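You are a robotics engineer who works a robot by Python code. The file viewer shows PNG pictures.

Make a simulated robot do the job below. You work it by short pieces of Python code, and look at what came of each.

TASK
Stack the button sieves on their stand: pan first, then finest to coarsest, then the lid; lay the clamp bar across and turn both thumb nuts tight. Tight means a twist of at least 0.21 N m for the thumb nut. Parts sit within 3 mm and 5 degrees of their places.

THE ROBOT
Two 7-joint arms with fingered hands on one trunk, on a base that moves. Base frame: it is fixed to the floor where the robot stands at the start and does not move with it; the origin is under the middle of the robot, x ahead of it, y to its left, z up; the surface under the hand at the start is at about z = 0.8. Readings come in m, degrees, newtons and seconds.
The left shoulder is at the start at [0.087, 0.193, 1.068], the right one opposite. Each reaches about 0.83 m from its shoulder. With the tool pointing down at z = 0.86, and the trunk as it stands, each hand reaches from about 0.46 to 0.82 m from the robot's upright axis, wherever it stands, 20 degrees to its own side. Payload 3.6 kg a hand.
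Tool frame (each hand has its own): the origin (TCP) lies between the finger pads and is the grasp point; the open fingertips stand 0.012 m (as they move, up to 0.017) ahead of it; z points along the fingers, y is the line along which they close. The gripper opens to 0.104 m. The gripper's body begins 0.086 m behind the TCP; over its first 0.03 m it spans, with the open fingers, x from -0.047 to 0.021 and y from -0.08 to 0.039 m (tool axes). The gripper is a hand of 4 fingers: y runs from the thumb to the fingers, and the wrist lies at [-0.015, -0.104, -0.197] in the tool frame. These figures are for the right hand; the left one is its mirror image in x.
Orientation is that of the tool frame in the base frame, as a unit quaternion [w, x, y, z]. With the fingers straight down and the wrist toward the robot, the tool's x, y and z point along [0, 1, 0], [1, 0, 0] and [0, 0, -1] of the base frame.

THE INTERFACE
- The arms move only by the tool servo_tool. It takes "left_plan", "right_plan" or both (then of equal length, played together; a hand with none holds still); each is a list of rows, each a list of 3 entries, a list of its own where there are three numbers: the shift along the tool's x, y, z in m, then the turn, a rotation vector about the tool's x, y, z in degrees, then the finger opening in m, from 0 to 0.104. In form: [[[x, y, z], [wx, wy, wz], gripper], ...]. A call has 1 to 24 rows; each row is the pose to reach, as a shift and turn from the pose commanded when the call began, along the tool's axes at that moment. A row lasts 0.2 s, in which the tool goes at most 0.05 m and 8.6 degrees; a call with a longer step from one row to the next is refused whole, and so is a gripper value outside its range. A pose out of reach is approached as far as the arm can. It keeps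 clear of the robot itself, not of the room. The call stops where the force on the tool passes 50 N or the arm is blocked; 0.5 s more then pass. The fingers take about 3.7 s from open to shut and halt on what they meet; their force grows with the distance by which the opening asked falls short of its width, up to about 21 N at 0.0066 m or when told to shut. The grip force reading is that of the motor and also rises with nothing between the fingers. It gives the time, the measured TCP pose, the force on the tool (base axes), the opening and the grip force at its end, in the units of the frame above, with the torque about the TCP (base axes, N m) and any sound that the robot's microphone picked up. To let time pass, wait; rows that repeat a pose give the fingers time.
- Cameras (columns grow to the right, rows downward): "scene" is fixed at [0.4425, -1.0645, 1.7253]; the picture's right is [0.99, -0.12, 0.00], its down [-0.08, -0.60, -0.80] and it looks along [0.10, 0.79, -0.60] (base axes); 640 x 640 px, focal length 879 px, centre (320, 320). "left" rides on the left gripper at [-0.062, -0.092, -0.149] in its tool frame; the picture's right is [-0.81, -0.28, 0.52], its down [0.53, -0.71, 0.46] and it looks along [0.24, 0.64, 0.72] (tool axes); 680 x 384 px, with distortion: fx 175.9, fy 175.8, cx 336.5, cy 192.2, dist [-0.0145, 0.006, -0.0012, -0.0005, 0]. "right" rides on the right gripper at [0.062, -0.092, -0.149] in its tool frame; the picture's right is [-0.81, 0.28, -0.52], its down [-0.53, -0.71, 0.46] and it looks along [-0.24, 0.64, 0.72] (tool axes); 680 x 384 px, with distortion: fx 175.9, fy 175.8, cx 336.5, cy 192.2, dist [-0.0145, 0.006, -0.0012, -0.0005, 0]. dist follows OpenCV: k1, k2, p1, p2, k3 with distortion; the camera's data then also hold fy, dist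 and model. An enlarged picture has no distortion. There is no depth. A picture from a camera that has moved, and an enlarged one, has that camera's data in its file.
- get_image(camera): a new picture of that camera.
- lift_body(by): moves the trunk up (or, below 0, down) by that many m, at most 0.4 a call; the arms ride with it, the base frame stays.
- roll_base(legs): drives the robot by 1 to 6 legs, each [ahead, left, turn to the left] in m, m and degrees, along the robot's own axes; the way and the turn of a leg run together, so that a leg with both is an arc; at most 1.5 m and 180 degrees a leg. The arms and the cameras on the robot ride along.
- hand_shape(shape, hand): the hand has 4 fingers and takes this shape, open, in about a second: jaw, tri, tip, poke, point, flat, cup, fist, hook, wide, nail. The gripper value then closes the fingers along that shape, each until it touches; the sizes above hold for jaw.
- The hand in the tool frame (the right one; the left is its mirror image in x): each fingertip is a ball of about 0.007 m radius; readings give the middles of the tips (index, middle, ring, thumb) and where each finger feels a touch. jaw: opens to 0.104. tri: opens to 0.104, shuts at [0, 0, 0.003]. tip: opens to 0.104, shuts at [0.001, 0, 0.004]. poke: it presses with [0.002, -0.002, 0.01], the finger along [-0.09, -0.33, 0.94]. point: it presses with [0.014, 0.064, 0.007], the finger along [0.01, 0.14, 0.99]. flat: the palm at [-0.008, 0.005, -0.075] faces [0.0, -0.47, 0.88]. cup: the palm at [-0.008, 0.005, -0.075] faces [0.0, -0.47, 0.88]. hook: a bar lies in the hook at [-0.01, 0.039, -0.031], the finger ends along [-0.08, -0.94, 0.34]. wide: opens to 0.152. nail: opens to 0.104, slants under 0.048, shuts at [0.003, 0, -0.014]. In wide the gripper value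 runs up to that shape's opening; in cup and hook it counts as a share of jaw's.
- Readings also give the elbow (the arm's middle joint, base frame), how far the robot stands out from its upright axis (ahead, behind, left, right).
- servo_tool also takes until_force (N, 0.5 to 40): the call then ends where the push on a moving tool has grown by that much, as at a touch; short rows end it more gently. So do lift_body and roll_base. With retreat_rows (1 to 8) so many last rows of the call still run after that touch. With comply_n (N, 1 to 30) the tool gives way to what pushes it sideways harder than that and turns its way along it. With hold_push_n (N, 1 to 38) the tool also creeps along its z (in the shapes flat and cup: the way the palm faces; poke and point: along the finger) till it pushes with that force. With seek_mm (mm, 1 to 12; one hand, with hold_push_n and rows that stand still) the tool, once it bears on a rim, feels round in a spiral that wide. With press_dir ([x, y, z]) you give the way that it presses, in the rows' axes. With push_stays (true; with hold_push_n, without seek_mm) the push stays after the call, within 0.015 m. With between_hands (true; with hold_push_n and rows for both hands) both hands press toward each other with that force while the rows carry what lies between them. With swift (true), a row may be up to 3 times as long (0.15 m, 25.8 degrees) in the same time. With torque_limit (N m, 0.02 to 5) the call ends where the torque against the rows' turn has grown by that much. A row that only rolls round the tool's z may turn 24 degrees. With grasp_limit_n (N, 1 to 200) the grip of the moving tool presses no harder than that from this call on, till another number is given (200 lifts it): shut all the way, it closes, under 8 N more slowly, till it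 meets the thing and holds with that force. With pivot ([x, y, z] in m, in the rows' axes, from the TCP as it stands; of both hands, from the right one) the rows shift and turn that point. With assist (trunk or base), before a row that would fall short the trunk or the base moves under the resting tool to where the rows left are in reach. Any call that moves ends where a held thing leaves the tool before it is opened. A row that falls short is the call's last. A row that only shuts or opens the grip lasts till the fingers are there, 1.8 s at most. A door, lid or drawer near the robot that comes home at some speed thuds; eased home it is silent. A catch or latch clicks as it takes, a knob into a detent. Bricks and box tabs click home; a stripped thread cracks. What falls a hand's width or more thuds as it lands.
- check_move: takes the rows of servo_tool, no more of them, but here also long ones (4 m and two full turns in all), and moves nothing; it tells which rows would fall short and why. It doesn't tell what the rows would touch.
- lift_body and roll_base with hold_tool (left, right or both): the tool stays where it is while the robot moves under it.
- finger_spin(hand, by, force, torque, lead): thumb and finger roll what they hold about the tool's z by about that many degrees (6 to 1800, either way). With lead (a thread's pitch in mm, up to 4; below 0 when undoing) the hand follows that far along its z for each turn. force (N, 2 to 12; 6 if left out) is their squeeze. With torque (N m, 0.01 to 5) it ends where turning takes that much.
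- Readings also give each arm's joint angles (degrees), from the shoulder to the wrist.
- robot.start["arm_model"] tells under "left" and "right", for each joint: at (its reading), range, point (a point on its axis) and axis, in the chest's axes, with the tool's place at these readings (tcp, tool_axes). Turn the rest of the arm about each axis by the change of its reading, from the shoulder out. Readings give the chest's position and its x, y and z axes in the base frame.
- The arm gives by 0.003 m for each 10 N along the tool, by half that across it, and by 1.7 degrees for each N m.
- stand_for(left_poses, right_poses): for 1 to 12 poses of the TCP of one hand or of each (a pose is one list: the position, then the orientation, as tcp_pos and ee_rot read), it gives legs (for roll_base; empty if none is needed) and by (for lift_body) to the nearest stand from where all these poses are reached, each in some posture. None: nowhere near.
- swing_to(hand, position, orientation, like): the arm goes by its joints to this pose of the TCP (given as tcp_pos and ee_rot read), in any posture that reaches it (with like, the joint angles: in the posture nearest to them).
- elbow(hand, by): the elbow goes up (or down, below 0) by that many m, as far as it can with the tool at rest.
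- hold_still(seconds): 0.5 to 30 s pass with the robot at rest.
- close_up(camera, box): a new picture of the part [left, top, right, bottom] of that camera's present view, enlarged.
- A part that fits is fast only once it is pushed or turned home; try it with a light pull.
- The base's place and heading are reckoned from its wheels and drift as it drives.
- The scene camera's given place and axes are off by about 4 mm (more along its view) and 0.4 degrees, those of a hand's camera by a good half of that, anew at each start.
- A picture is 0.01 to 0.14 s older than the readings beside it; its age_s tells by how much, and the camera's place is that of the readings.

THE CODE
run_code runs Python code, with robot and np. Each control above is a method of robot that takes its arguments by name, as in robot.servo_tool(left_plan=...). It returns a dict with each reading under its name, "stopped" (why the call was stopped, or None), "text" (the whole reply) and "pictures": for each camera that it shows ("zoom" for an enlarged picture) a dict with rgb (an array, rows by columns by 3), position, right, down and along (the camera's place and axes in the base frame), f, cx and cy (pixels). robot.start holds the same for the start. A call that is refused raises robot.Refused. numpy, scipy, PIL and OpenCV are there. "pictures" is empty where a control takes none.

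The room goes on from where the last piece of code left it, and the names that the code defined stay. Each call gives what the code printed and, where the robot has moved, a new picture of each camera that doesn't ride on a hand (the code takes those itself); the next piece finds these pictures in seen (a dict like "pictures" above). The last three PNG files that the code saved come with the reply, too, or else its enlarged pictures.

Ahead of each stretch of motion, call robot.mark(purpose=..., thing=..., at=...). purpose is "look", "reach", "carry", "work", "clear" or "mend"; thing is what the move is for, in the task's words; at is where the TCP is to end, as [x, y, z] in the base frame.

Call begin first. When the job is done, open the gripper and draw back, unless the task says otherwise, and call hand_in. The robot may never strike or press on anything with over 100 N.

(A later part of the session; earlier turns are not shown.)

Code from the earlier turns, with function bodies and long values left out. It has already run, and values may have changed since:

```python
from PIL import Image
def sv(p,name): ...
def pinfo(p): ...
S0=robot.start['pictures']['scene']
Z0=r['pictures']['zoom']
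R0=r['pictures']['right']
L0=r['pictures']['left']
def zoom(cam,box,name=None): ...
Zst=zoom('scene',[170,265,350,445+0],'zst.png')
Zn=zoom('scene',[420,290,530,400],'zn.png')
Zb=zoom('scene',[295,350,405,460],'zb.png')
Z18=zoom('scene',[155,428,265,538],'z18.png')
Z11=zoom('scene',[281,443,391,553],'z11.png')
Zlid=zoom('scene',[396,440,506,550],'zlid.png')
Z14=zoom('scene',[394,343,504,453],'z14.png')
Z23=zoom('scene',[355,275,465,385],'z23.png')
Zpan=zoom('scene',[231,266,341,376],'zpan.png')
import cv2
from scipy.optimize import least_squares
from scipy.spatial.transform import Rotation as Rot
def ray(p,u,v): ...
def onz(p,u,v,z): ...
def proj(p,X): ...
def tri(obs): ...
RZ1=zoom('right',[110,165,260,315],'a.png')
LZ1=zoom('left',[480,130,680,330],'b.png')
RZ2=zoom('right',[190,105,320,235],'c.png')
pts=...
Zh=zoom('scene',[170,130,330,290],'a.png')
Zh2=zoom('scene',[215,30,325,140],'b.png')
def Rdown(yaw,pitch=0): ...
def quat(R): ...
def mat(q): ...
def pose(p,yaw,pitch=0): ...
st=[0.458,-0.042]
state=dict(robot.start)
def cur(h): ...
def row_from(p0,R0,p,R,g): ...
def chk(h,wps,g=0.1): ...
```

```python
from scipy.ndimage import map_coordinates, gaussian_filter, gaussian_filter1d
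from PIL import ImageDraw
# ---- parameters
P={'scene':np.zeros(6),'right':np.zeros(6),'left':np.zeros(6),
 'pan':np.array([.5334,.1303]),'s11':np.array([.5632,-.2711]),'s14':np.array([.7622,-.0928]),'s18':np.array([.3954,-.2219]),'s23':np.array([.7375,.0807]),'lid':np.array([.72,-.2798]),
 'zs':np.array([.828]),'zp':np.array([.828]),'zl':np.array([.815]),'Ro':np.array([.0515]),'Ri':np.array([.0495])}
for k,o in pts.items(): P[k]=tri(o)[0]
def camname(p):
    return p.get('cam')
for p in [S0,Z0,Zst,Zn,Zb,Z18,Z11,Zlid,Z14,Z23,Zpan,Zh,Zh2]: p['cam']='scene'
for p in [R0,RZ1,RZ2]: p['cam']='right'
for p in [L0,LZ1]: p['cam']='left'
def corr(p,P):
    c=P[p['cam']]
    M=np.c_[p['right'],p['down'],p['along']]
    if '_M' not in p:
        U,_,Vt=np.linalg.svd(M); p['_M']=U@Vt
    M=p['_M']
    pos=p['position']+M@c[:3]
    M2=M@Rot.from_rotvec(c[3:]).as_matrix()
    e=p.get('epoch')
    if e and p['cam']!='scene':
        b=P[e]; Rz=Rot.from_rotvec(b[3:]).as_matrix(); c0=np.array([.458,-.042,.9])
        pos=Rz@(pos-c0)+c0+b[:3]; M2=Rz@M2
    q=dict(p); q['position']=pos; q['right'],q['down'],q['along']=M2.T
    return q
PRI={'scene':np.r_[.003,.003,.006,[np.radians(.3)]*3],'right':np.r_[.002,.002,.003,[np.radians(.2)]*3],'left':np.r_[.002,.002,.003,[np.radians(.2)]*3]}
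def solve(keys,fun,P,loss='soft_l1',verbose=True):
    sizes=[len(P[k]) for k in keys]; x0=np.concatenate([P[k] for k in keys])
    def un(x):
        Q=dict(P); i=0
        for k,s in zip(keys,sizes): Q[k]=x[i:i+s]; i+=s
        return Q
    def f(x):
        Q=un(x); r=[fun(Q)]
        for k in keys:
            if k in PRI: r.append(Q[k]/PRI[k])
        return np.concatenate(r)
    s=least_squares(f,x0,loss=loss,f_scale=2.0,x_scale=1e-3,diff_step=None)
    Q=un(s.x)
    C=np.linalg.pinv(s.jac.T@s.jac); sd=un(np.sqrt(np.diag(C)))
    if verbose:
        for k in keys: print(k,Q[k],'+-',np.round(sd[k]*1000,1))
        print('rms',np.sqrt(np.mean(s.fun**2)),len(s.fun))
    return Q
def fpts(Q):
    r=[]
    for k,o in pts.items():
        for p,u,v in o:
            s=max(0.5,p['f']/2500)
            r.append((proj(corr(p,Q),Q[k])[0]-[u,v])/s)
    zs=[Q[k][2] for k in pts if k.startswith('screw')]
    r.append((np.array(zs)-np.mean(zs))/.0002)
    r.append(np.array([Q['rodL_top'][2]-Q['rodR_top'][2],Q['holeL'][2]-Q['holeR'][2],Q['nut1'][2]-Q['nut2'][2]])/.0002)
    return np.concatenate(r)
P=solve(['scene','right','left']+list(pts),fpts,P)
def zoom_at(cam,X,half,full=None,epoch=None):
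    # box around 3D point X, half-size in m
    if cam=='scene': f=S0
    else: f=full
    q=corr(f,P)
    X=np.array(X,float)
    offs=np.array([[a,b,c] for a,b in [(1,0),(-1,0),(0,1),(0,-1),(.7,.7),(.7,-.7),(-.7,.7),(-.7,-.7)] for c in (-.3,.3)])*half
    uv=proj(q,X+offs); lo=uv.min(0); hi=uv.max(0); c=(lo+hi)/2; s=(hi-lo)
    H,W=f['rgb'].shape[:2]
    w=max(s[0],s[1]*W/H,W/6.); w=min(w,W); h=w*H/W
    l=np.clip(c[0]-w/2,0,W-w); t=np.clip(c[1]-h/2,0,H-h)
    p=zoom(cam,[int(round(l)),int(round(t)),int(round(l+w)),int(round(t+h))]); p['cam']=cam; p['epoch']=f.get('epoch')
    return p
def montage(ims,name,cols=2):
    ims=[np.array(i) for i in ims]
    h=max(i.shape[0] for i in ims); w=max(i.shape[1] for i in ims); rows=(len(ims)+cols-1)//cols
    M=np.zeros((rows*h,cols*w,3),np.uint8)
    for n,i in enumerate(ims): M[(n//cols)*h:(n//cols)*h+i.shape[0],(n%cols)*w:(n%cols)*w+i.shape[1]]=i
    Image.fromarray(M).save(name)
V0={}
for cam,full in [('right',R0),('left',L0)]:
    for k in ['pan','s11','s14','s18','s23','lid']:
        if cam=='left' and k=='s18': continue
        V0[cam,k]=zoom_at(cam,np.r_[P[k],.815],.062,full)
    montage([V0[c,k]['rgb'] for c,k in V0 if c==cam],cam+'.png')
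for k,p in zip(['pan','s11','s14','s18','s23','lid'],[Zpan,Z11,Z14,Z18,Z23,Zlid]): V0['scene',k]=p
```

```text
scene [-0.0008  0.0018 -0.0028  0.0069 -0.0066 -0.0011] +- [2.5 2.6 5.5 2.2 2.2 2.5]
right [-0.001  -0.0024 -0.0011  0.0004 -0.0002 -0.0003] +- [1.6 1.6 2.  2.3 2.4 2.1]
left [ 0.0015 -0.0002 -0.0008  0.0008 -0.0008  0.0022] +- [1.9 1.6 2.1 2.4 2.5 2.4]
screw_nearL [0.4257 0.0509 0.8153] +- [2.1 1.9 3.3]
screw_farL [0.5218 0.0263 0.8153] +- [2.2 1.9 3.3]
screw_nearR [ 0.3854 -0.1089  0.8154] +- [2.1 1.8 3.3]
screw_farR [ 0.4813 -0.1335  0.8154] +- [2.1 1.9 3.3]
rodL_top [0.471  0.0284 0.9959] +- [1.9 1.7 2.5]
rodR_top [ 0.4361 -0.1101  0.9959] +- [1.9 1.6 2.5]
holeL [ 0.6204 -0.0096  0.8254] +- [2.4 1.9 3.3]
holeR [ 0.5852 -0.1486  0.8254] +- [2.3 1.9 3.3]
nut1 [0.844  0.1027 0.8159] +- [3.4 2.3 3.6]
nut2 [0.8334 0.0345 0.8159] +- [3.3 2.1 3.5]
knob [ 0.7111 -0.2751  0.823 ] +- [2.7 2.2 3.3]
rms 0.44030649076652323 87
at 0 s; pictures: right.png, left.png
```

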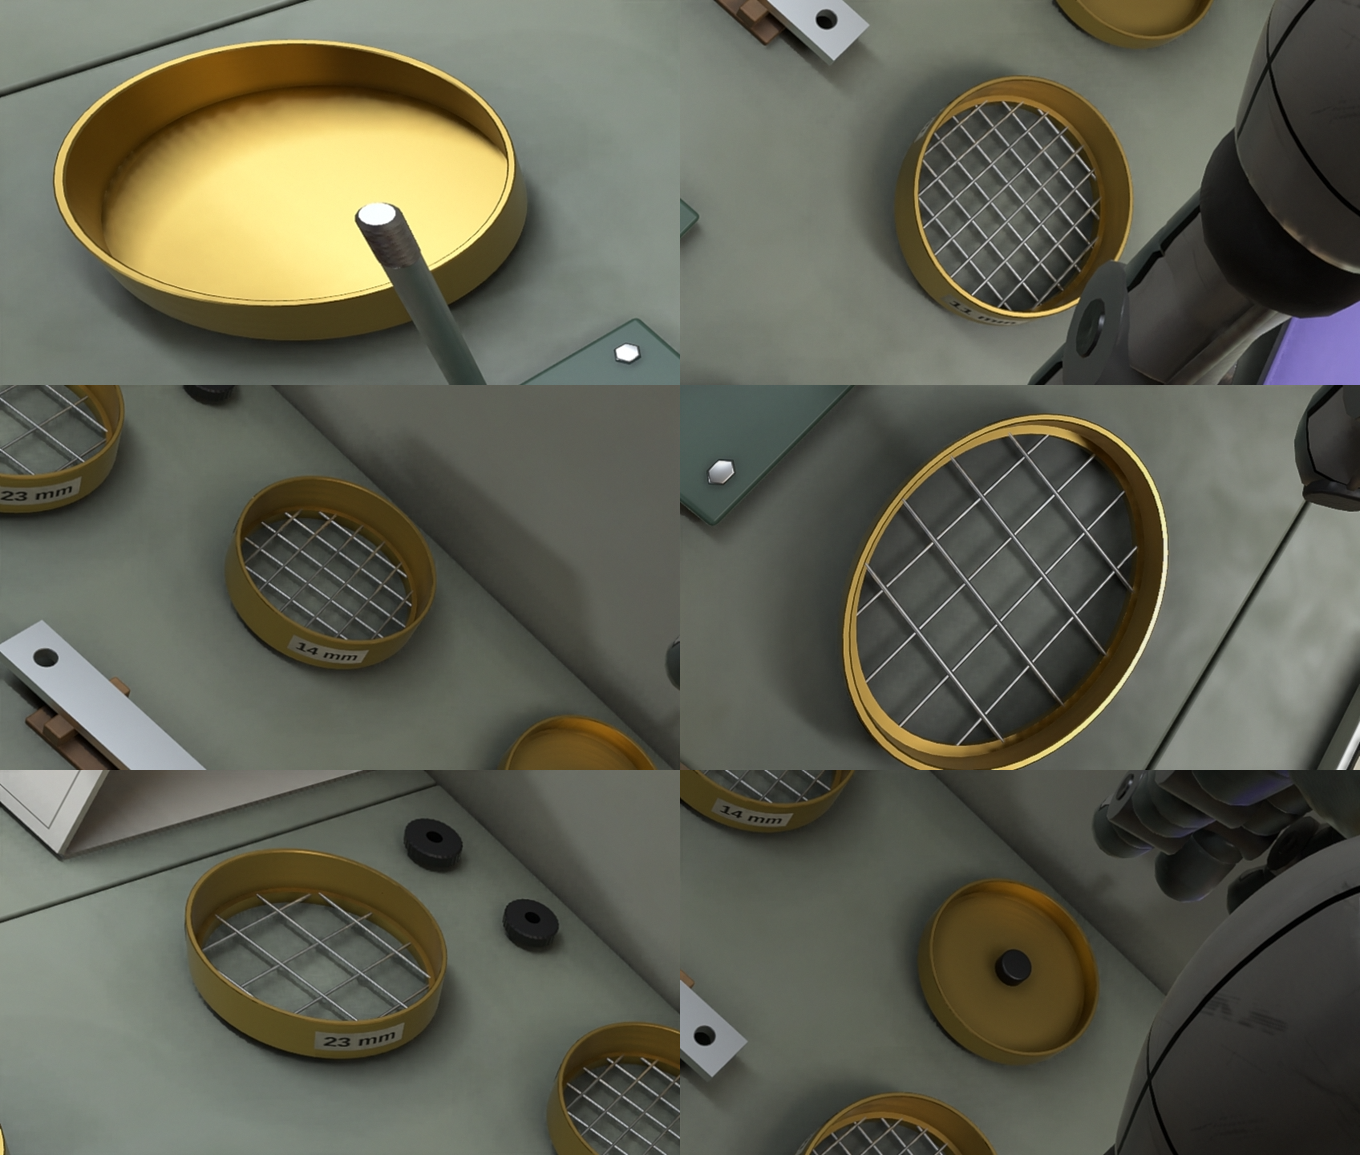

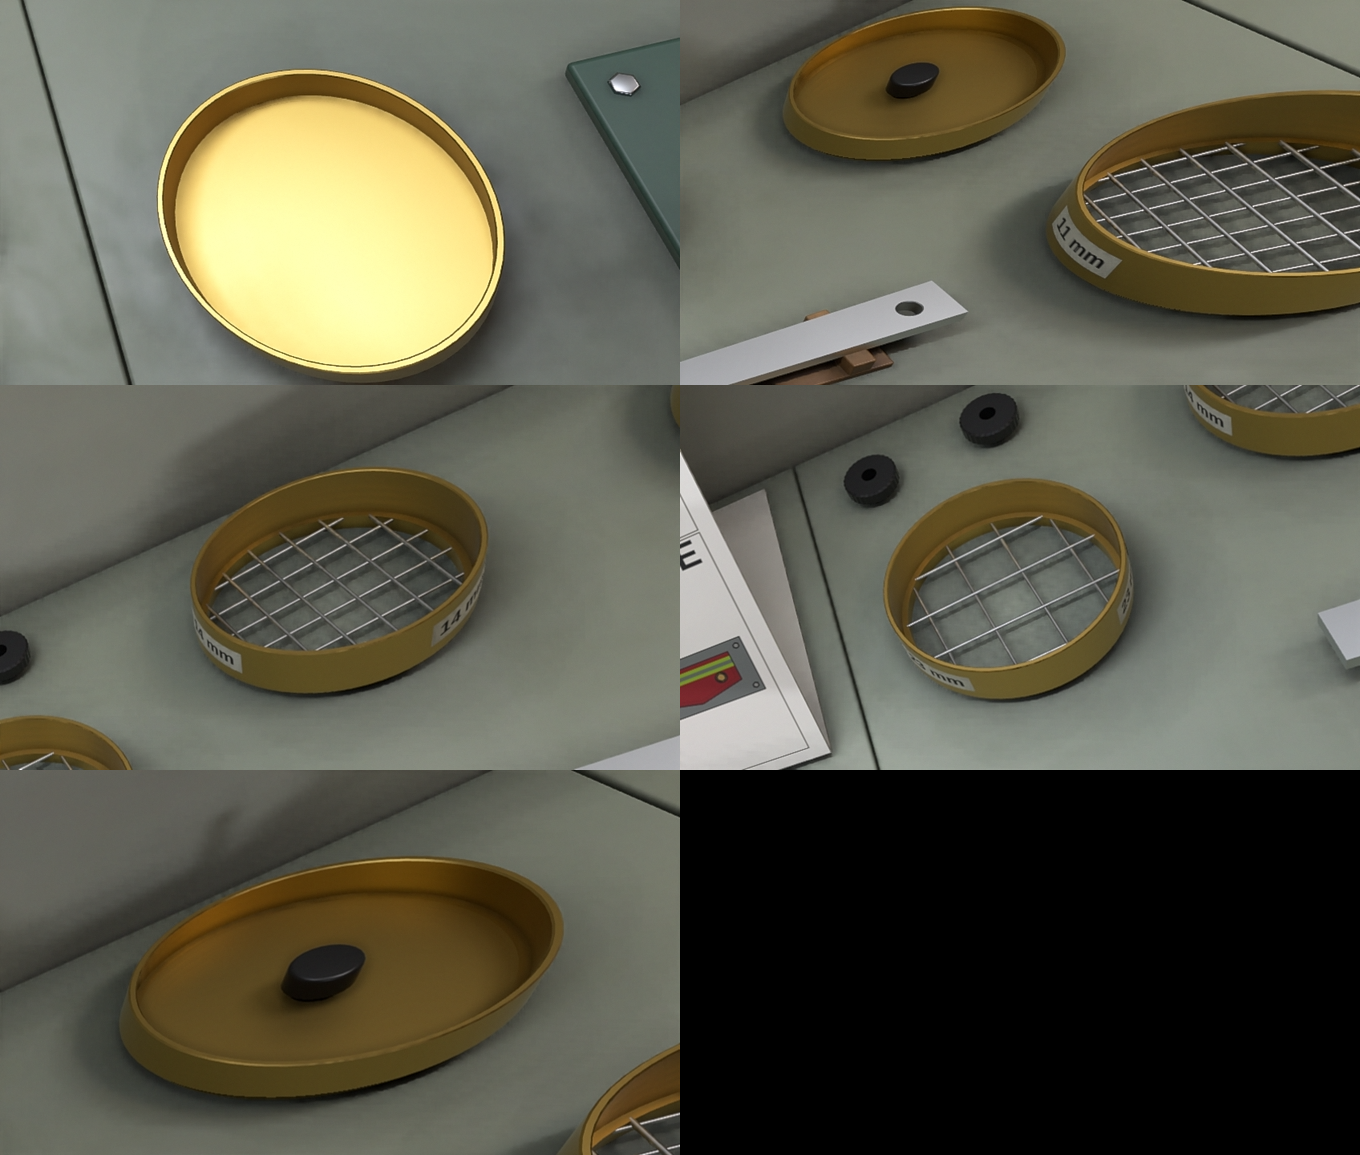

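```python
def gold(p):
    if '_g' not in p:
        a=gaussian_filter(p['rgb'].astype(float),(.7,.7,0))
        p['_g']=(a[...,0]-a[...,2])/(a.sum(2)/3+40)
        p['_a']=a
    return p['_g']
def axes_of(tilt):
    if tilt is None: return np.eye(3)
    return Rot.from_rotvec([tilt[0],tilt[1],0]).as_matrix()
def circ(c,r,n=120,A=np.eye(3)):
    t=np.linspace(0,2*np.pi,n,endpoint=False)
    return np.array(c)+(np.c_[np.cos(t),np.sin(t),0*t]*r)@A.T
def cyl_sil(q,c,r,h,A=np.eye(3),n=90):
    X=np.r_[circ(c,r,180,A),circ(np.array(c)-A[:,2]*h,r,180,A)]
    uv=proj(q,X); hull=cv2.convexHull(uv.astype(np.float32))[:,0].astype(float)
    hull=np.r_[hull,hull[:1]]; s=np.r_[0,np.cumsum(np.linalg.norm(np.diff(hull,axis=0),axis=1))]
    t=np.linspace(0,s[-1],n,endpoint=False)
    f=lambda t:np.c_[np.interp(t%s[-1],s,hull[:,0]),np.interp(t%s[-1],s,hull[:,1])]
    a=f(t); d=f(t+2)-f(t-2); d/=np.linalg.norm(d,axis=1)[:,None]; nn=np.c_[d[:,1],-d[:,0]]
    nn*=np.sign(((a-uv.mean(0))*nn).sum(1))[:,None]
    return a,nn
def samp(im,uv): return map_coordinates(im,[uv[...,1]-.5,uv[...,0]-.5],order=1,mode='nearest')
def gold_edges(p,a,nn,w):
    g=gold(p); H,W=g.shape; s=np.arange(-w,w+.01,.25); out=[]
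    for x,n in zip(a,nn):
        L=x+s[:,None]*n
        ok=(L[:,0]>2)&(L[:,0]<W-2)&(L[:,1]>2)&(L[:,1]<H-2)
        v=samp(g,L); m=v>.22
        tr=np.where(m[:-1]&~m[1:]&ok[:-1]&ok[1:])[0]
        if len(tr)==0: continue
        i=tr[-1]
        # refine on rgb gradient close by
        s2=s[i]+np.arange(-3,3.01,.25); L2=x+s2[:,None]*n
        col=np.stack([samp(p['_a'][...,c],L2) for c in range(3)],1)
        gr=np.linalg.norm(np.gradient(col,axis=0),axis=1)*np.exp(-((s2-s[i]+.5)/2.5)**2)
        wgt=gr**4; out.append(x+n*(s2*wgt).sum()/wgt.sum())
    return np.array(out).reshape(-1,2)
def rays(q,uv):
    x=(uv[:,0]-q['cx'])/q['f']; y=(uv[:,1]-q['cy'])/q['f']
    d=q['along']+x[:,None]*q['right']+y[:,None]*q['down']
    return q['position'],d/np.linalg.norm(d,axis=1)[:,None]
def cyl_res(q,uv,c,r,h,A=np.eye(3)):
    o,d=rays(q,uv); o=(o-c)@A; d=d@A
    t0=(0-o[2])/d[:,2]; t1=(-h-o[2])/d[:,2]
    t=-(d[:,:2]@o[:2])/(d[:,:2]**2).sum(1); t=np.clip(t,np.minimum(t0,t1),np.maximum(t0,t1))
    X=o+t[:,None]*d; rr=np.linalg.norm(X[:,:2],axis=1); n=X[:,:2]/rr[:,None]
    dn=(d[:,:2]*n).sum(1); k=np.abs(d[:,2])/np.sqrt(d[:,2]**2+dn**2)
    return (rr-r)*k   # metres across the ray
P.update(zs=np.array([.836]),zp=np.array([.836]),zl=np.array([.823]),hs=np.array([.028]),hp=np.array([.028]),hl=np.array([.016]))
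for n,p,uv,z in [('pan',Zpan,(318,287),.836),('s11',Z11,(318,282),.836),('s14',Z14,(318,280),.836),('s18',Z18,(316,279),.836),('s23',Z23,(317,284),.836),('lid',Zlid,(317,302),.823)]:
    P[n]=onz(corr(p,P),*uv,z)[:2]
def cylpar(k,Q):
    s={'p':'p','s':'s','l':'l'}[k[0]]
    return np.r_[Q[k],Q['z'+s]],Q['Ro'][0],Q['h'+s][0]
CO=[[p,k,None] for (cam,k),p in V0.items()]
def meas_cyl(obs,w):
    for o in obs:
        a,nn=cyl_sil(corr(o[0],P),*cylpar(o[1],P),n=60); o[2]=gold_edges(o[0],a,nn,w)
def fcyl(Q): return np.concatenate([cyl_res(corr(p,Q),uv,*cylpar(k,Q))/.0005 for p,k,uv in CO if len(uv)])
KC=['pan','s11','s14','s18','s23','lid','zs','zp','zl','hs','hp','hl','Ro']
for w in (25,8,5):
    meas_cyl(CO,w)
    P=solve(['scene','right','left']+list(pts)+KC,lambda Q:np.r_[fpts(Q),fcyl(Q)],P,loss='cauchy' if w<20 else 'soft_l1',verbose=w==5)
def draw(p,curves=(),dots=(),scale=1):
    im=Image.fromarray(p['rgb']); 
    if scale!=1: im=im.resize((im.width*scale,im.height*scale),Image.BICUBIC)
    d=ImageDraw.Draw(im)
    for uv,col in curves:
        for u,v in np.array(uv)*scale: d.point((u-.5,v-.5),fill=col)
    for uv,col in dots:
        for u,v in np.array(uv).reshape(-1,2)*scale: d.ellipse((u-1.5,v-1.5,u+.5,v+.5),fill=col)
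    return im
montage([draw(p,[(cyl_sil(corr(p,P),*cylpar(k,P),n=300)[0],'cyan'),(proj(corr(p,P),circ(*cylpar(k,P)[:2])),'blue')],[(uv,'red')]) for p,k,uv in CO if p['cam']=='scene'],'a.png',3)
for p,k,uv in CO: 
    r=cyl_res(corr(p,P),uv,*cylpar(k,P))*1000; print(p['cam'],k,len(uv),np.median(r).round(2),np.median(abs(r)).round(2))
```

```text
scene [-0.002   0.0008  0.0052  0.0092 -0.0064 -0.0013] +- [2.6 2.4 6.3 0.7 1.7 1.4]
right [-0.001  -0.0037 -0.001   0.0007 -0.0016  0.0006] +- [1.7 2.5 1.9 1.3 1.3 1.5]
left [ 0.0028 -0.0011 -0.0012  0.0007 -0.001   0.0005] +- [3.  1.8 2.1 1.4 1.2 1.6]
screw_nearL [0.426  0.0505 0.8211] +- [2.2 2.4 3.1]
screw_farL [0.5211 0.0262 0.8211] +- [2.3 2.4 3.1]
screw_nearR [ 0.3863 -0.1077  0.8211] +- [2.1 2.2 3.1]
screw_farR [ 0.4812 -0.132   0.8211] +- [2.2 2.1 3.1]
rodL_top [0.4709 0.0282 0.9997] +- [2.2 2.3 2.4]
rodR_top [ 0.4364 -0.1091  0.9998] +- [2.1 2.1 2.4]
holeL [ 0.6189 -0.0093  0.8308] +- [2.6 2.3 3.1]
holeR [ 0.5841 -0.147   0.8308] +- [2.4 2.2 3.1]
nut1 [0.8406 0.1022 0.8214] +- [3.6 2.7 3.2]
nut2 [0.83   0.0345 0.8214] +- [3.6 2.5 3.2]
knob [ 0.7092 -0.2721  0.8276] +- [2.9 2.4 3.1]
pan [0.5227 0.1367] +- [2.4 2.7]
s11 [ 0.5544 -0.265 ] +- [2.3 2.2]
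s14 [ 0.7506 -0.0864] +- [3.1 2.2]
s18 [ 0.3876 -0.2161] +- [2.1 2.2]
s23 [0.7258 0.0875] +- [3.  2.6]
lid [ 0.7095 -0.273 ] +- [2.8 2.3]
zs [0.8417] +- [3.]
zp [0.8415] +- [3.]
zl [0.8299] +- [3.1]
hs [0.0289] +- [0.2]
hp [0.0295] +- [0.3]
hl [0.0168] +- [0.2]
Ro [0.0535] +- [0.3]
rms 0.8033693017614457 1049
right pan 57 0.0 0.04
right s11 54 0.13 0.18
right s14 60 0.04 0.09
right s18 54 -0.18 0.43
right s23 60 -0.04 0.15
right lid 60 -0.03 0.14
left pan 59 -0.01 0.09
left s11 37 -0.01 0.12
left s14 56 -0.12 0.2
left s23 55 0.07 0.13
left lid 60 0.03 0.16
scene pan 53 -0.02 0.11
scene s11 59 -0.08 0.1
scene s14 58 0.07 0.16
scene s18 60 -0.05 0.12
scene s23 60 0.12 0.18
scene lid 60 0.07 0.08
at 0 s; pictures: a.png
```

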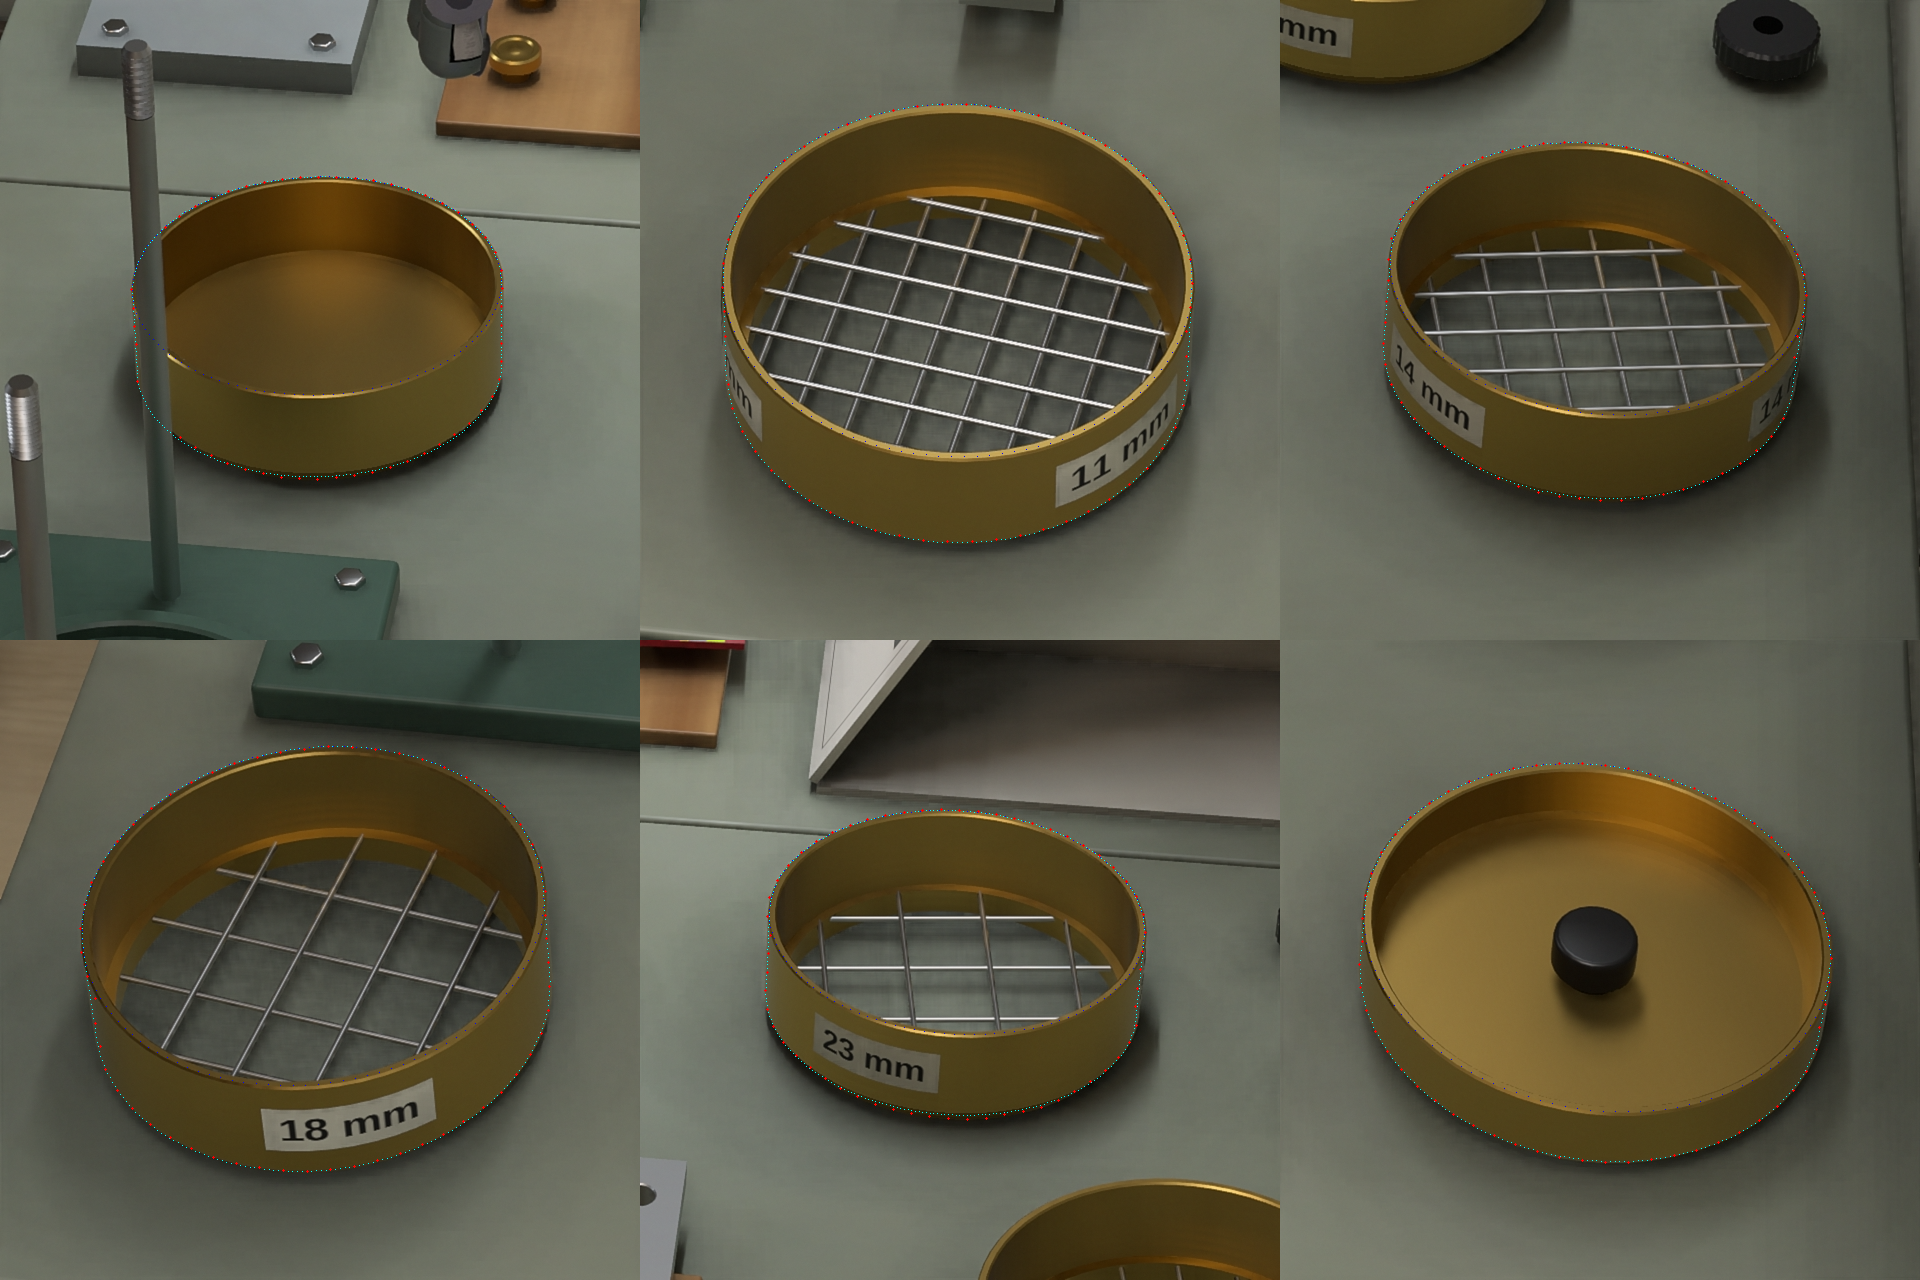

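```python
from scipy.spatial.transform import Slerp
def upd(r):
    for k,v in r.items():
        if k not in('pictures','text'): state[k]=v
    return r
def show(r,h):
    print('stopped:',r.get('stopped'))
    for l in r['text'].split('\n'):
        o='right' if h=='left' else 'left'
        if not l.startswith(o) and not l.startswith(('chest axes','stands out','trunk travel')): print(' ',l)
def path(h,wps,g=None,v=.035,w=6.5,rad=.04,start=None,n=None,g0=None):
    p0,R0=cur(h) if start is None else start
    Ps=[p0]+[np.array(p,float) for p,R in wps]; Rs=[R0]
    for p,R in wps: Rs.append(Rs[-1] if R is None else R)
    T=[0]
    for i in range(1,len(Ps)):
        a=np.degrees(Rot.from_matrix(Rs[i-1].T@Rs[i]).magnitude())
        T.append(T[-1]+max(np.linalg.norm(Ps[i]-Ps[i-1])/v,a/w,1e-3))
    T=np.array(T); Ps=np.array(Ps); sl=Slerp(T,Rot.from_matrix(np.array(Rs)))
    def lin(t): return np.array([np.interp(t,T,Ps[:,k]) for k in range(3)])
    def pos(t):
        for i in range(1,len(T)-1):
            b=min(rad/v,(T[i]-T[i-1])/2,(T[i+1]-T[i])/2)
            if abs(t-T[i])<b:
                s=(t-T[i]+b)/(2*b); return (1-s)**2*lin(T[i]-b)+2*s*(1-s)*Ps[i]+s*s*lin(T[i]+b)
        return lin(t)
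    if n is None: n=int(np.ceil(T[-1]+2))
    sp=np.minimum(1,np.minimum(np.arange(1,n+1),np.arange(n,0,-1))/3.); ts=np.minimum(np.cumsum(sp)/sp.sum()*T[-1],T[-1])
    return [(pos(t),sl(t).as_matrix()) for t in ts]
G={'left':.104,'right':.104}
def rows_for(h,poses,g=None):
    p0,R0=cur(h); g=G[h] if g is None else g
    return [row_from(p0,R0,p,R,g[i] if isinstance(g,(list,np.ndarray)) else g) for i,(p,R) in enumerate(poses)]
def move(h,wps,g=None,v=.035,w=6.5,rad=.04,check=True,quiet=False,n=None,dry=False,**kw):
    poses=path(h,wps,v=v,w=w,rad=rad,n=n)
    assert len(poses)<=24,len(poses)
    rows=rows_for(h,poses,g)
    if check or dry:
        t=robot.check_move(**{h+'_plan':rows})['text']
        if dry: print(len(rows),t.split('\n')[0]); return
        assert t.startswith('every row'),t
    r=upd(robot.servo_tool(**{h+'_plan':rows},**kw)); G[h]=rows[-1][2]
    if not quiet or r['stopped']: show(r,h)
    return r
def grip(h,g,n=1,**kw):
    r=upd(robot.servo_tool(**{h+'_plan':[[[0,0,0],[0,0,0],g]]*n},**kw)); G[h]=g; show(r,h); return r
def shape(h,s):
    r=upd(robot.hand_shape(shape=s,hand=h)); G[h]=.152 if s=='wide' else .104; return r
EPOCH=None
def full(cam):
    r=robot.get_image(camera=cam); p=r['pictures'][cam]; p['cam']=cam; p['epoch']=EPOCH; return p
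def mark(purpose,thing,at): robot.mark(purpose=purpose,thing=thing,at=[float(a) for a in at])
YAW=-14.1
Rg=Rdown(YAW)
gp=np.r_[P['pan'],P['zp']-.008]-Rg[:,0]*.004
mark('reach','pan',gp)
show(shape('left','wide'),'left')
r=move('left',[(gp+[0,0,.11],Rg),(gp+[0,0,.05],Rg)],g=.135)
L1=full('left'); sv(L1,'a.png')
```

```text
stopped: None
  t: 0.9
  left_tcp_pos: [0.5172, 0.232, 1.1361]
  left_ee_rot: [0.0, 0.707, 0.707, 0.0]
  left_contact_force: [0.0, 0.8, 0.0]
  left_torque: [-0.03, 0.01, 0.03]
  left_finger_gap: 0.1501
  left_grip_force: 0.0
  left_shape: wide
  left_fingertips: [[-0.0064, 0.082, -0.0143], [0.011, 0.0795, -0.011], [0.0292, 0.0803, -0.0127], [0.0, -0.0825, -0.0143]]
  left_joint angles: [130.4, 46.8, -43.8, 101.9, 72.6, -115.2, 42.7]
  left_elbow: [0.3123, 0.406, 1.1123]
  robot x, y, heading: [0.0006, 0.0009, 0.0]
  chest position: [0.0702, 0.0008, 1.0801]
stopped: None
  t: 3.3
  left_tcp_pos: [0.5235, 0.1324, 0.8828]
  left_ee_rot: [-0.001, 0.789, 0.615, 0.0]
  left_contact_force: [-0.1, 0.1, 0.1]
  left_torque: [0.02, -0.01, -0.02]
  left_finger_gap: 0.1342
  left_grip_force: 0.0
  left_shape: wide
  left_fingertips: [[-0.0052, 0.0739, -0.0073], [0.011, 0.0747, -0.0056], [0.0281, 0.0752, -0.0104], [0.0007, -0.0743, -0.0066]]
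  left_joint angles: [105.2, 51.8, -65.1, 122.7, 56.0, -81.6, 52.0]
  left_elbow: [0.2925, 0.4224, 1.0128]
  left joints allow a turn about the tool's z of: [210.0, -140.0]
  robot x, y, heading: [0.0006, 0.0009, 0.0]
  chest position: [0.0697, 0.0005, 1.0811]
at 3 s; pictures: scene, a.png
```

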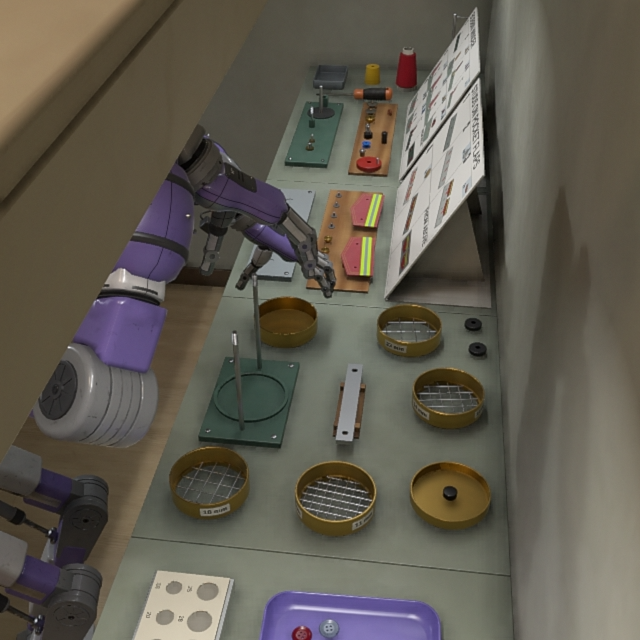

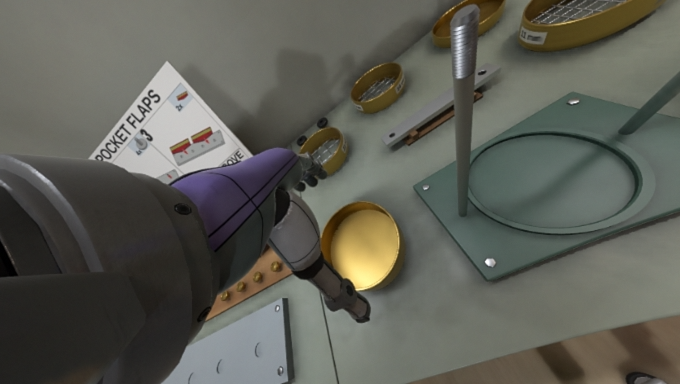

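```python
new=[[zoom_at('left',np.r_[P[k],.827],.062,L1),k,None] for k in ['pan','s14','s23']]
meas_cyl(new,15); CO+=new
stc=(P['rodL_top']+P['rodR_top'])/2
L1st=zoom_at('left',np.r_[stc[:2],.82],.1,L1)
L1ring=zoom_at('left',np.r_[stc[:2],.82],.06,L1)
L1rod=zoom_at('left',P['rodL_top'],.012,L1)
Sring=zoom_at('scene',np.r_[stc[:2],.82],.06)
montage([draw(p,[(cyl_sil(corr(p,P),*cylpar(k,P),n=300)[0],'cyan')],[(uv,'red')]) for p,k,uv in new]+[draw(L1rod,[],[(proj(corr(L1rod,P),P['rodL_top']),'red')])],'a.png',2)
draw(L1st,[],[(proj(corr(L1st,P),P[k]),'red') for k in pts],2).save('b.png')
montage([Sring['rgb'],L1ring['rgb']],'c.png')
for k in pts: print(k,proj(corr(L1st,P),P[k]))
```

```text
screw_nearL [[453.5467 295.6193]]
screw_farL [[373.3399 203.104 ]]
screw_nearR [[762.6205 163.4923]]
screw_farR [[555.6258  96.811 ]]
rodL_top [[417.4402 -25.5229]]
rodR_top [[ 1888.6264 -1233.4658]]
holeL [[331.8626 140.0666]]
holeR [[443.4931  62.3064]]
nut1 [[221.0936 146.6592]]
nut2 [[246.3065 124.4417]]
knob [[422.6648  -5.2661]]
at 3 s; pictures: a.png, b.png, c.png
```

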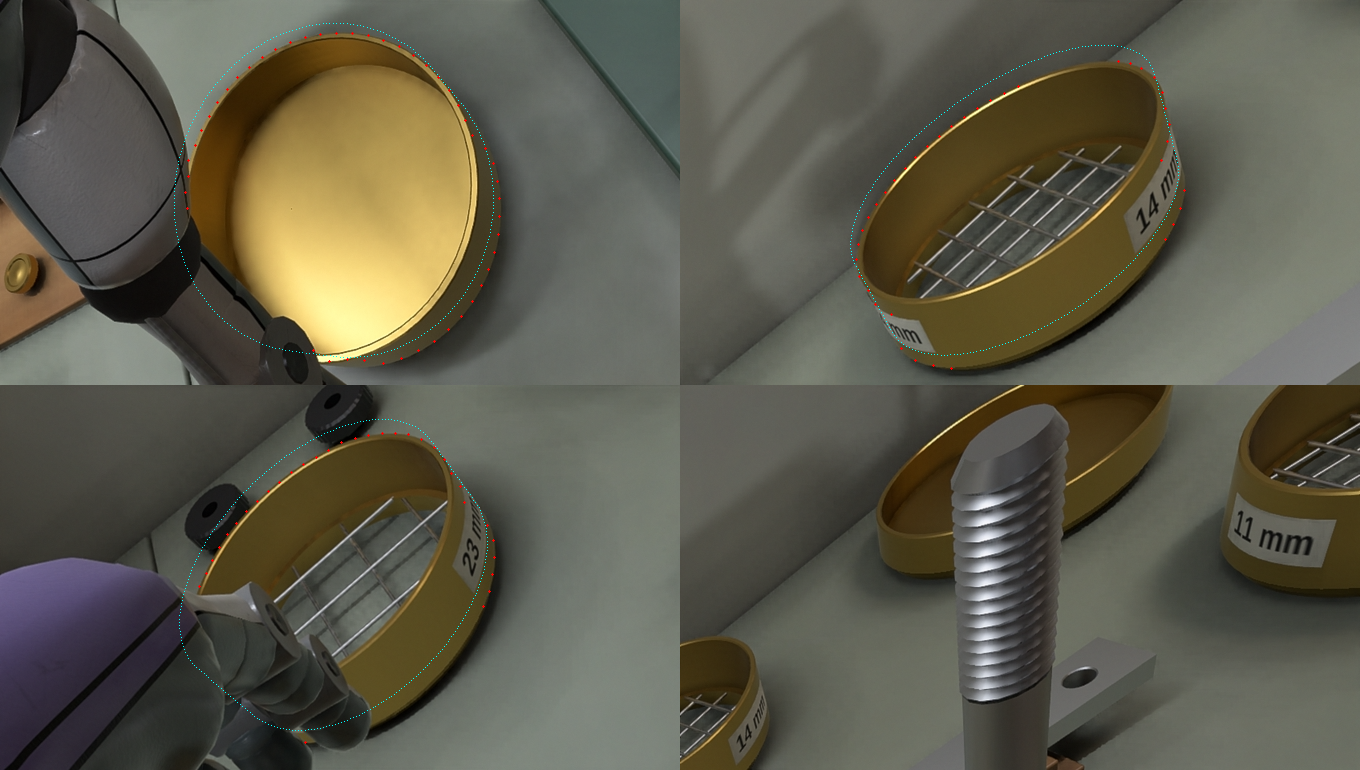

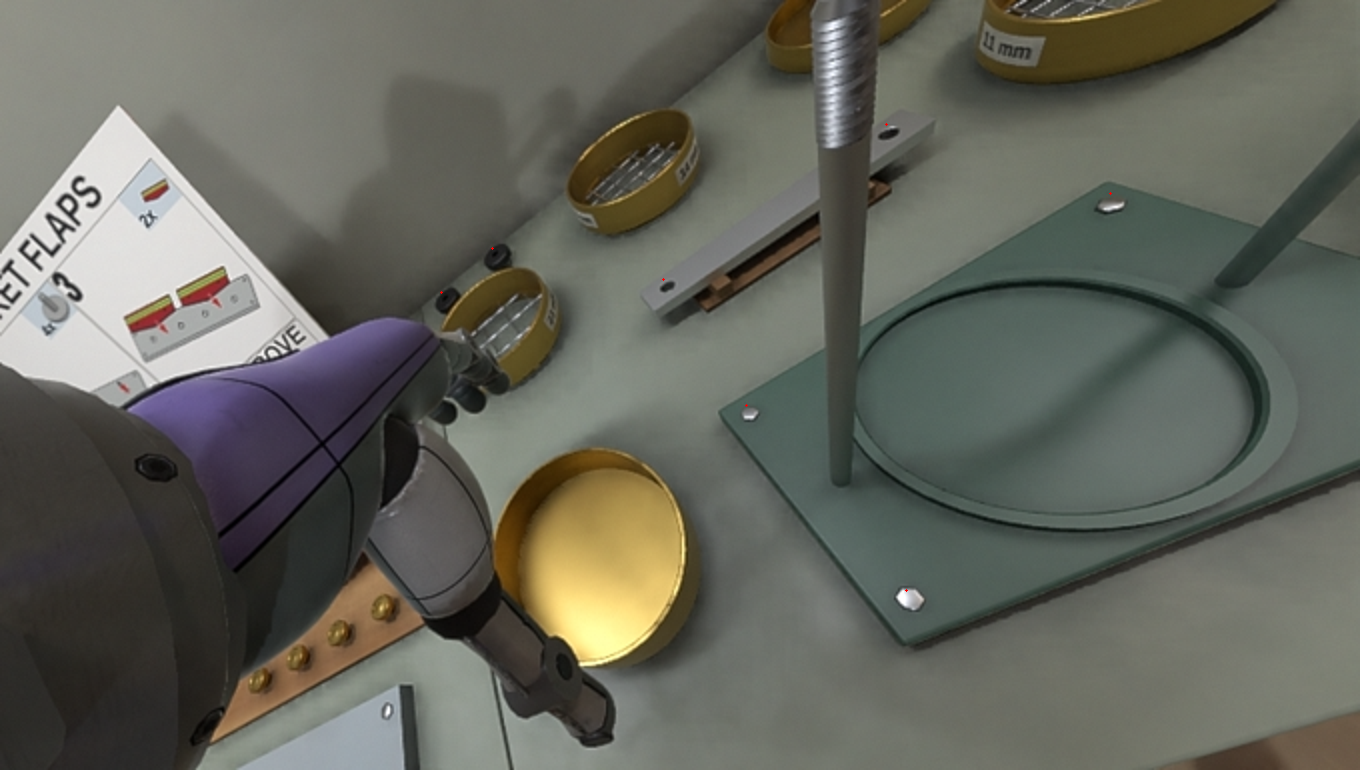

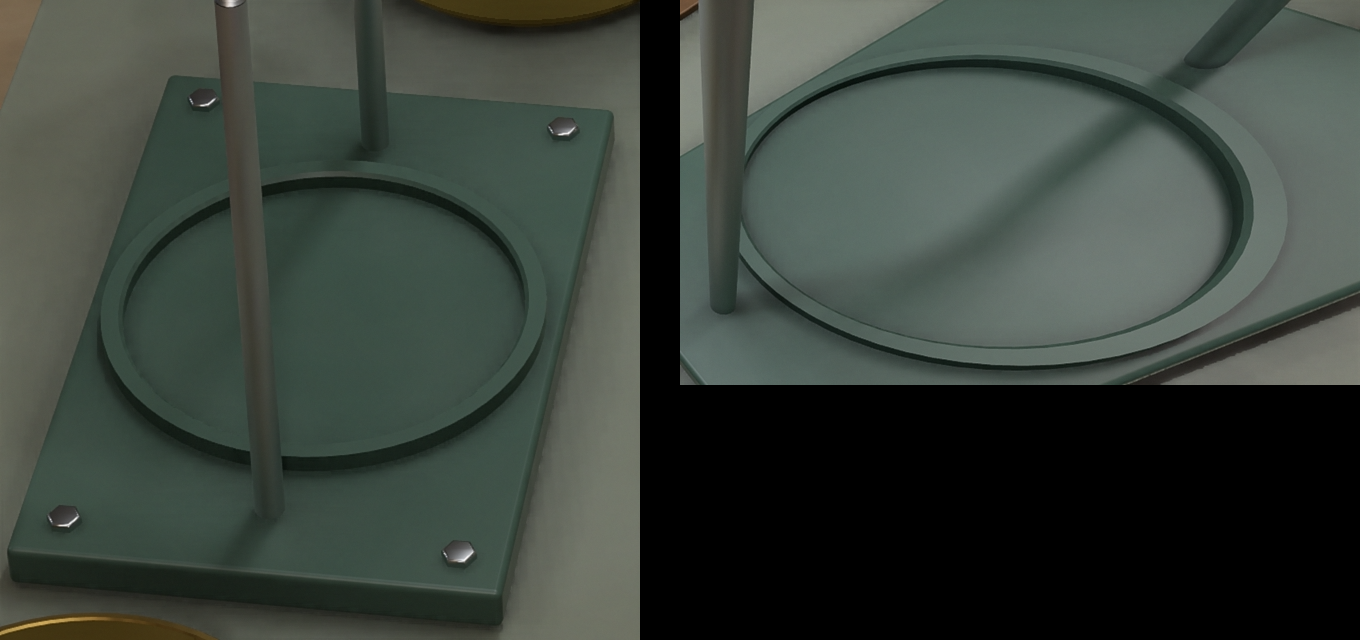

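```python
pts['screw_nearL'].append((L1st,909/2,597.5/2)); pts['screw_farL'].append((L1st,750/2,413/2)); pts['screw_farR'].append((L1st,1111/2,204.5/2))
pts['holeL'].append((L1st,667.5/2,286.5/2)); pts['holeR'].append((L1rod,1079-680,677-385)); pts['rodL_top'].append((L1rod,1010-680,431-385))
pts['nut1'].append((new[2][0],210,510-385)); pts['nut2'].append((new[2][0],333,402-385))
pts['screw_nearL'].append((Sring,203,97.5)); pts['screw_farL'].append((Sring,563,127)); pts['screw_nearR'].append((Sring,64,515.5)); pts['screw_farR'].append((Sring,459,551.5))
pts['rodL_top'].append((V0['right','pan'],377.5,214.5))
pts['knob'].append((V0['left','lid'],326,964-770))
for w in (20,6):
    meas_cyl(new,w)
    P=solve(['scene','right','left']+list(pts)+KC,lambda Q:np.r_[fpts(Q),fcyl(Q)*.4],P,loss='soft_l1',verbose=w==6)
for k,o in pts.items(): print(k,[np.round(proj(corr(p,P),P[k])[0]-[u,v],1).tolist() for p,u,v in o])
for p,k,uv in CO: 
    r=cyl_res(corr(p,P),uv,*cylpar(k,P))*1000; print(p['cam'],k,len(uv),np.median(r).round(2),np.median(abs(r)).round(2))
```

```text
scene [-0.001   0.0032 -0.0075  0.0087 -0.0038  0.0004] +- [2.3 2.2 2.5 1.1 1.6 1.5]
right [-0.0027 -0.005   0.0008  0.0004 -0.0016  0.0034] +- [1.6 1.4 1.6 1.3 1.6 1.5]
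left [-0.0024 -0.0006  0.0024  0.0004 -0.002   0.0047] +- [1.4 1.2 1.7 1.5 1.2 1.4]
screw_nearL [0.429  0.0555 0.8127] +- [1.2 1.2 2. ]
screw_farL [0.5255 0.0306 0.8127] +- [1.2 1.3 2. ]
screw_nearR [ 0.3881 -0.1049  0.8127] +- [1.2 1.3 2. ]
screw_farR [ 0.4845 -0.1298  0.8127] +- [1.2 1.4 2. ]
rodL_top [0.4743 0.0319 0.9951] +- [1.2 1.3 1.9]
rodR_top [ 0.4388 -0.107   0.9951] +- [1.2 1.3 1.9]
holeL [ 0.6246 -0.0057  0.8223] +- [1.3 1.4 2. ]
holeR [ 0.589  -0.1452  0.8224] +- [1.3 1.5 1.9]
nut1 [0.8508 0.1077 0.8124] +- [1.5 1.6 2. ]
nut2 [0.8398 0.0392 0.8124] +- [1.6 1.6 2. ]
knob [ 0.7155 -0.2729  0.8194] +- [1.4 1.7 2. ]
pan [0.5275 0.1428] +- [1.3 1.2]
s11 [ 0.5584 -0.2649] +- [1.3 1.5]
s14 [ 0.7582 -0.0841] +- [1.4 1.6]
s18 [ 0.3892 -0.2147] +- [1.2 1.4]
s23 [0.7337 0.0925] +- [1.3 1.5]
lid [ 0.7159 -0.2734] +- [1.4 1.7]
zs [0.8333] +- [2.]
zp [0.8333] +- [2.]
zl [0.8212] +- [2.]
hs [0.0297] +- [0.3]
hp [0.0302] +- [0.5]
hl [0.0172] +- [0.4]
Ro [0.0543] +- [0.1]
rms 0.3908305023597788 1223
screw_nearL [[-0.3, -0.6], [0.0, 0.1], [-0.2, -0.5], [0.2, 0.3], [0.2, 0.9]]
screw_farL [[-0.6, -0.1], [0.0, 0.2], [-0.3, -0.4], [-0.0, 0.1], [-1.2, 0.7]]
screw_nearR [[0.7, -0.3], [0.0, -0.1], [0.1, 0.3], [1.2, 0.5]]
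screw_farR [[-0.4, -0.1], [0.2, -0.3], [-0.1, 0.3], [0.1, -0.2], [-0.4, 0.2]]
rodL_top [[-1.0, -0.6], [0.1, -0.5], [1.3, -0.8], [-0.1, 0.1], [-0.1, 0.1]]
rodR_top [[-0.2, -1.6], [0.1, 0.1]]
holeL [[-0.2, -0.1], [0.1, -0.2], [0.3, 0.1], [-0.2, 0.1]]
holeR [[0.5, -0.3], [0.2, -0.0], [-0.2, 0.3], [0.1, -0.0]]
nut1 [[-0.2, 0.6], [0.2, -0.2], [-0.9, 0.3], [0.3, 0.0]]
nut2 [[-1.5, 0.2], [-0.3, -0.4], [-1.2, -0.3], [0.2, -0.2]]
knob [[-1.2, 0.5], [0.5, -0.5], [0.0, 0.1]]
right pan 57 0.08 0.11
right s11 54 0.11 0.21
right s14 60 0.07 0.14
right s18 54 0.03 0.36
right s23 60 0.03 0.17
right lid 60 -0.05 0.14
left pan 59 0.16 0.27
left s11 37 -0.16 0.22
left s14 56 -0.13 0.33
left s23 55 0.15 0.19
left lid 60 0.03 0.18
scene pan 53 -0.04 0.14
scene s11 59 -0.03 0.1
scene s14 58 0.08 0.2
scene s18 60 -0.04 0.14
scene s23 60 0.12 0.2
scene lid 60 0.15 0.15
left pan 48 0.11 0.26
left s14 56 -0.07 0.36
left s23 42 0.06 0.28
at 3 s; pictures: none, as the robot has not moved
```

```python
gp=np.r_[P['pan'],P['zp']-.010]-Rg[:,0]*.004
mark('reach','pan',gp)
r=move('left',[(gp+[0,0,.03],Rg),(gp,Rg)],v=.02,quiet=True)
print(state['left_tcp_pos'],state['left_contact_force'])
r=grip('left',.09,n=2,grasp_limit_n=9)
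L2=full('left')
a=zoom_at('left',np.r_[P['pan'],.82],.075,L2); b=zoom_at('scene',np.r_[P['pan'],.83],.075)
R2=full('right'); c=zoom_at('right',np.r_[P['pan'],.82],.075,R2)
montage([draw(p,[(cyl_sil(corr(p,P),*cylpar('pan',P),n=300)[0],'cyan')]) for p in (a,c,b)],'a.png',2)
```

```text
[0.526, 0.1405, 0.8244] [-0.3, -1.0, 0.7]
stopped: None
  t: 6.4
  left_tcp_pos: [0.5258, 0.1394, 0.8256]
  left_ee_rot: [0.003, 0.789, 0.614, 0.001]
  left_contact_force: [1.7, -1.7, 4.3]
  left_mean force: [0.69, 0.01, 1.48]
  left_torque: [-0.01, 0.02, 0.02]
  left_finger_gap: 0.1051
  left_grip_force: 5.2
  left_shape: wide
  left_fingertips: [[-0.0061, 0.059, 0.0031], [0.0111, 0.055, 0.0043], [0.0267, 0.0511, -0.0007], [-0.001, -0.0656, -0.0008]]
  left_touch: [[-0.007, 0.0502, -0.0069], [0.0091, 0.0505, 0.0035], -, [-0.001, -0.06, -0.0085]]
  left_joint angles: [97.8, 53.0, -67.5, 121.8, 48.0, -74.8, 52.3]
  left_elbow: [0.2779, 0.4263, 0.9889]
  left joints allow a turn about the tool's z of: [210.0, -120.0]
  robot x, y, heading: [0.0006, 0.0009, 0.0]
  chest position: [0.0695, 0.0004, 1.0812]
at 6 s; pictures: scene, a.png
```

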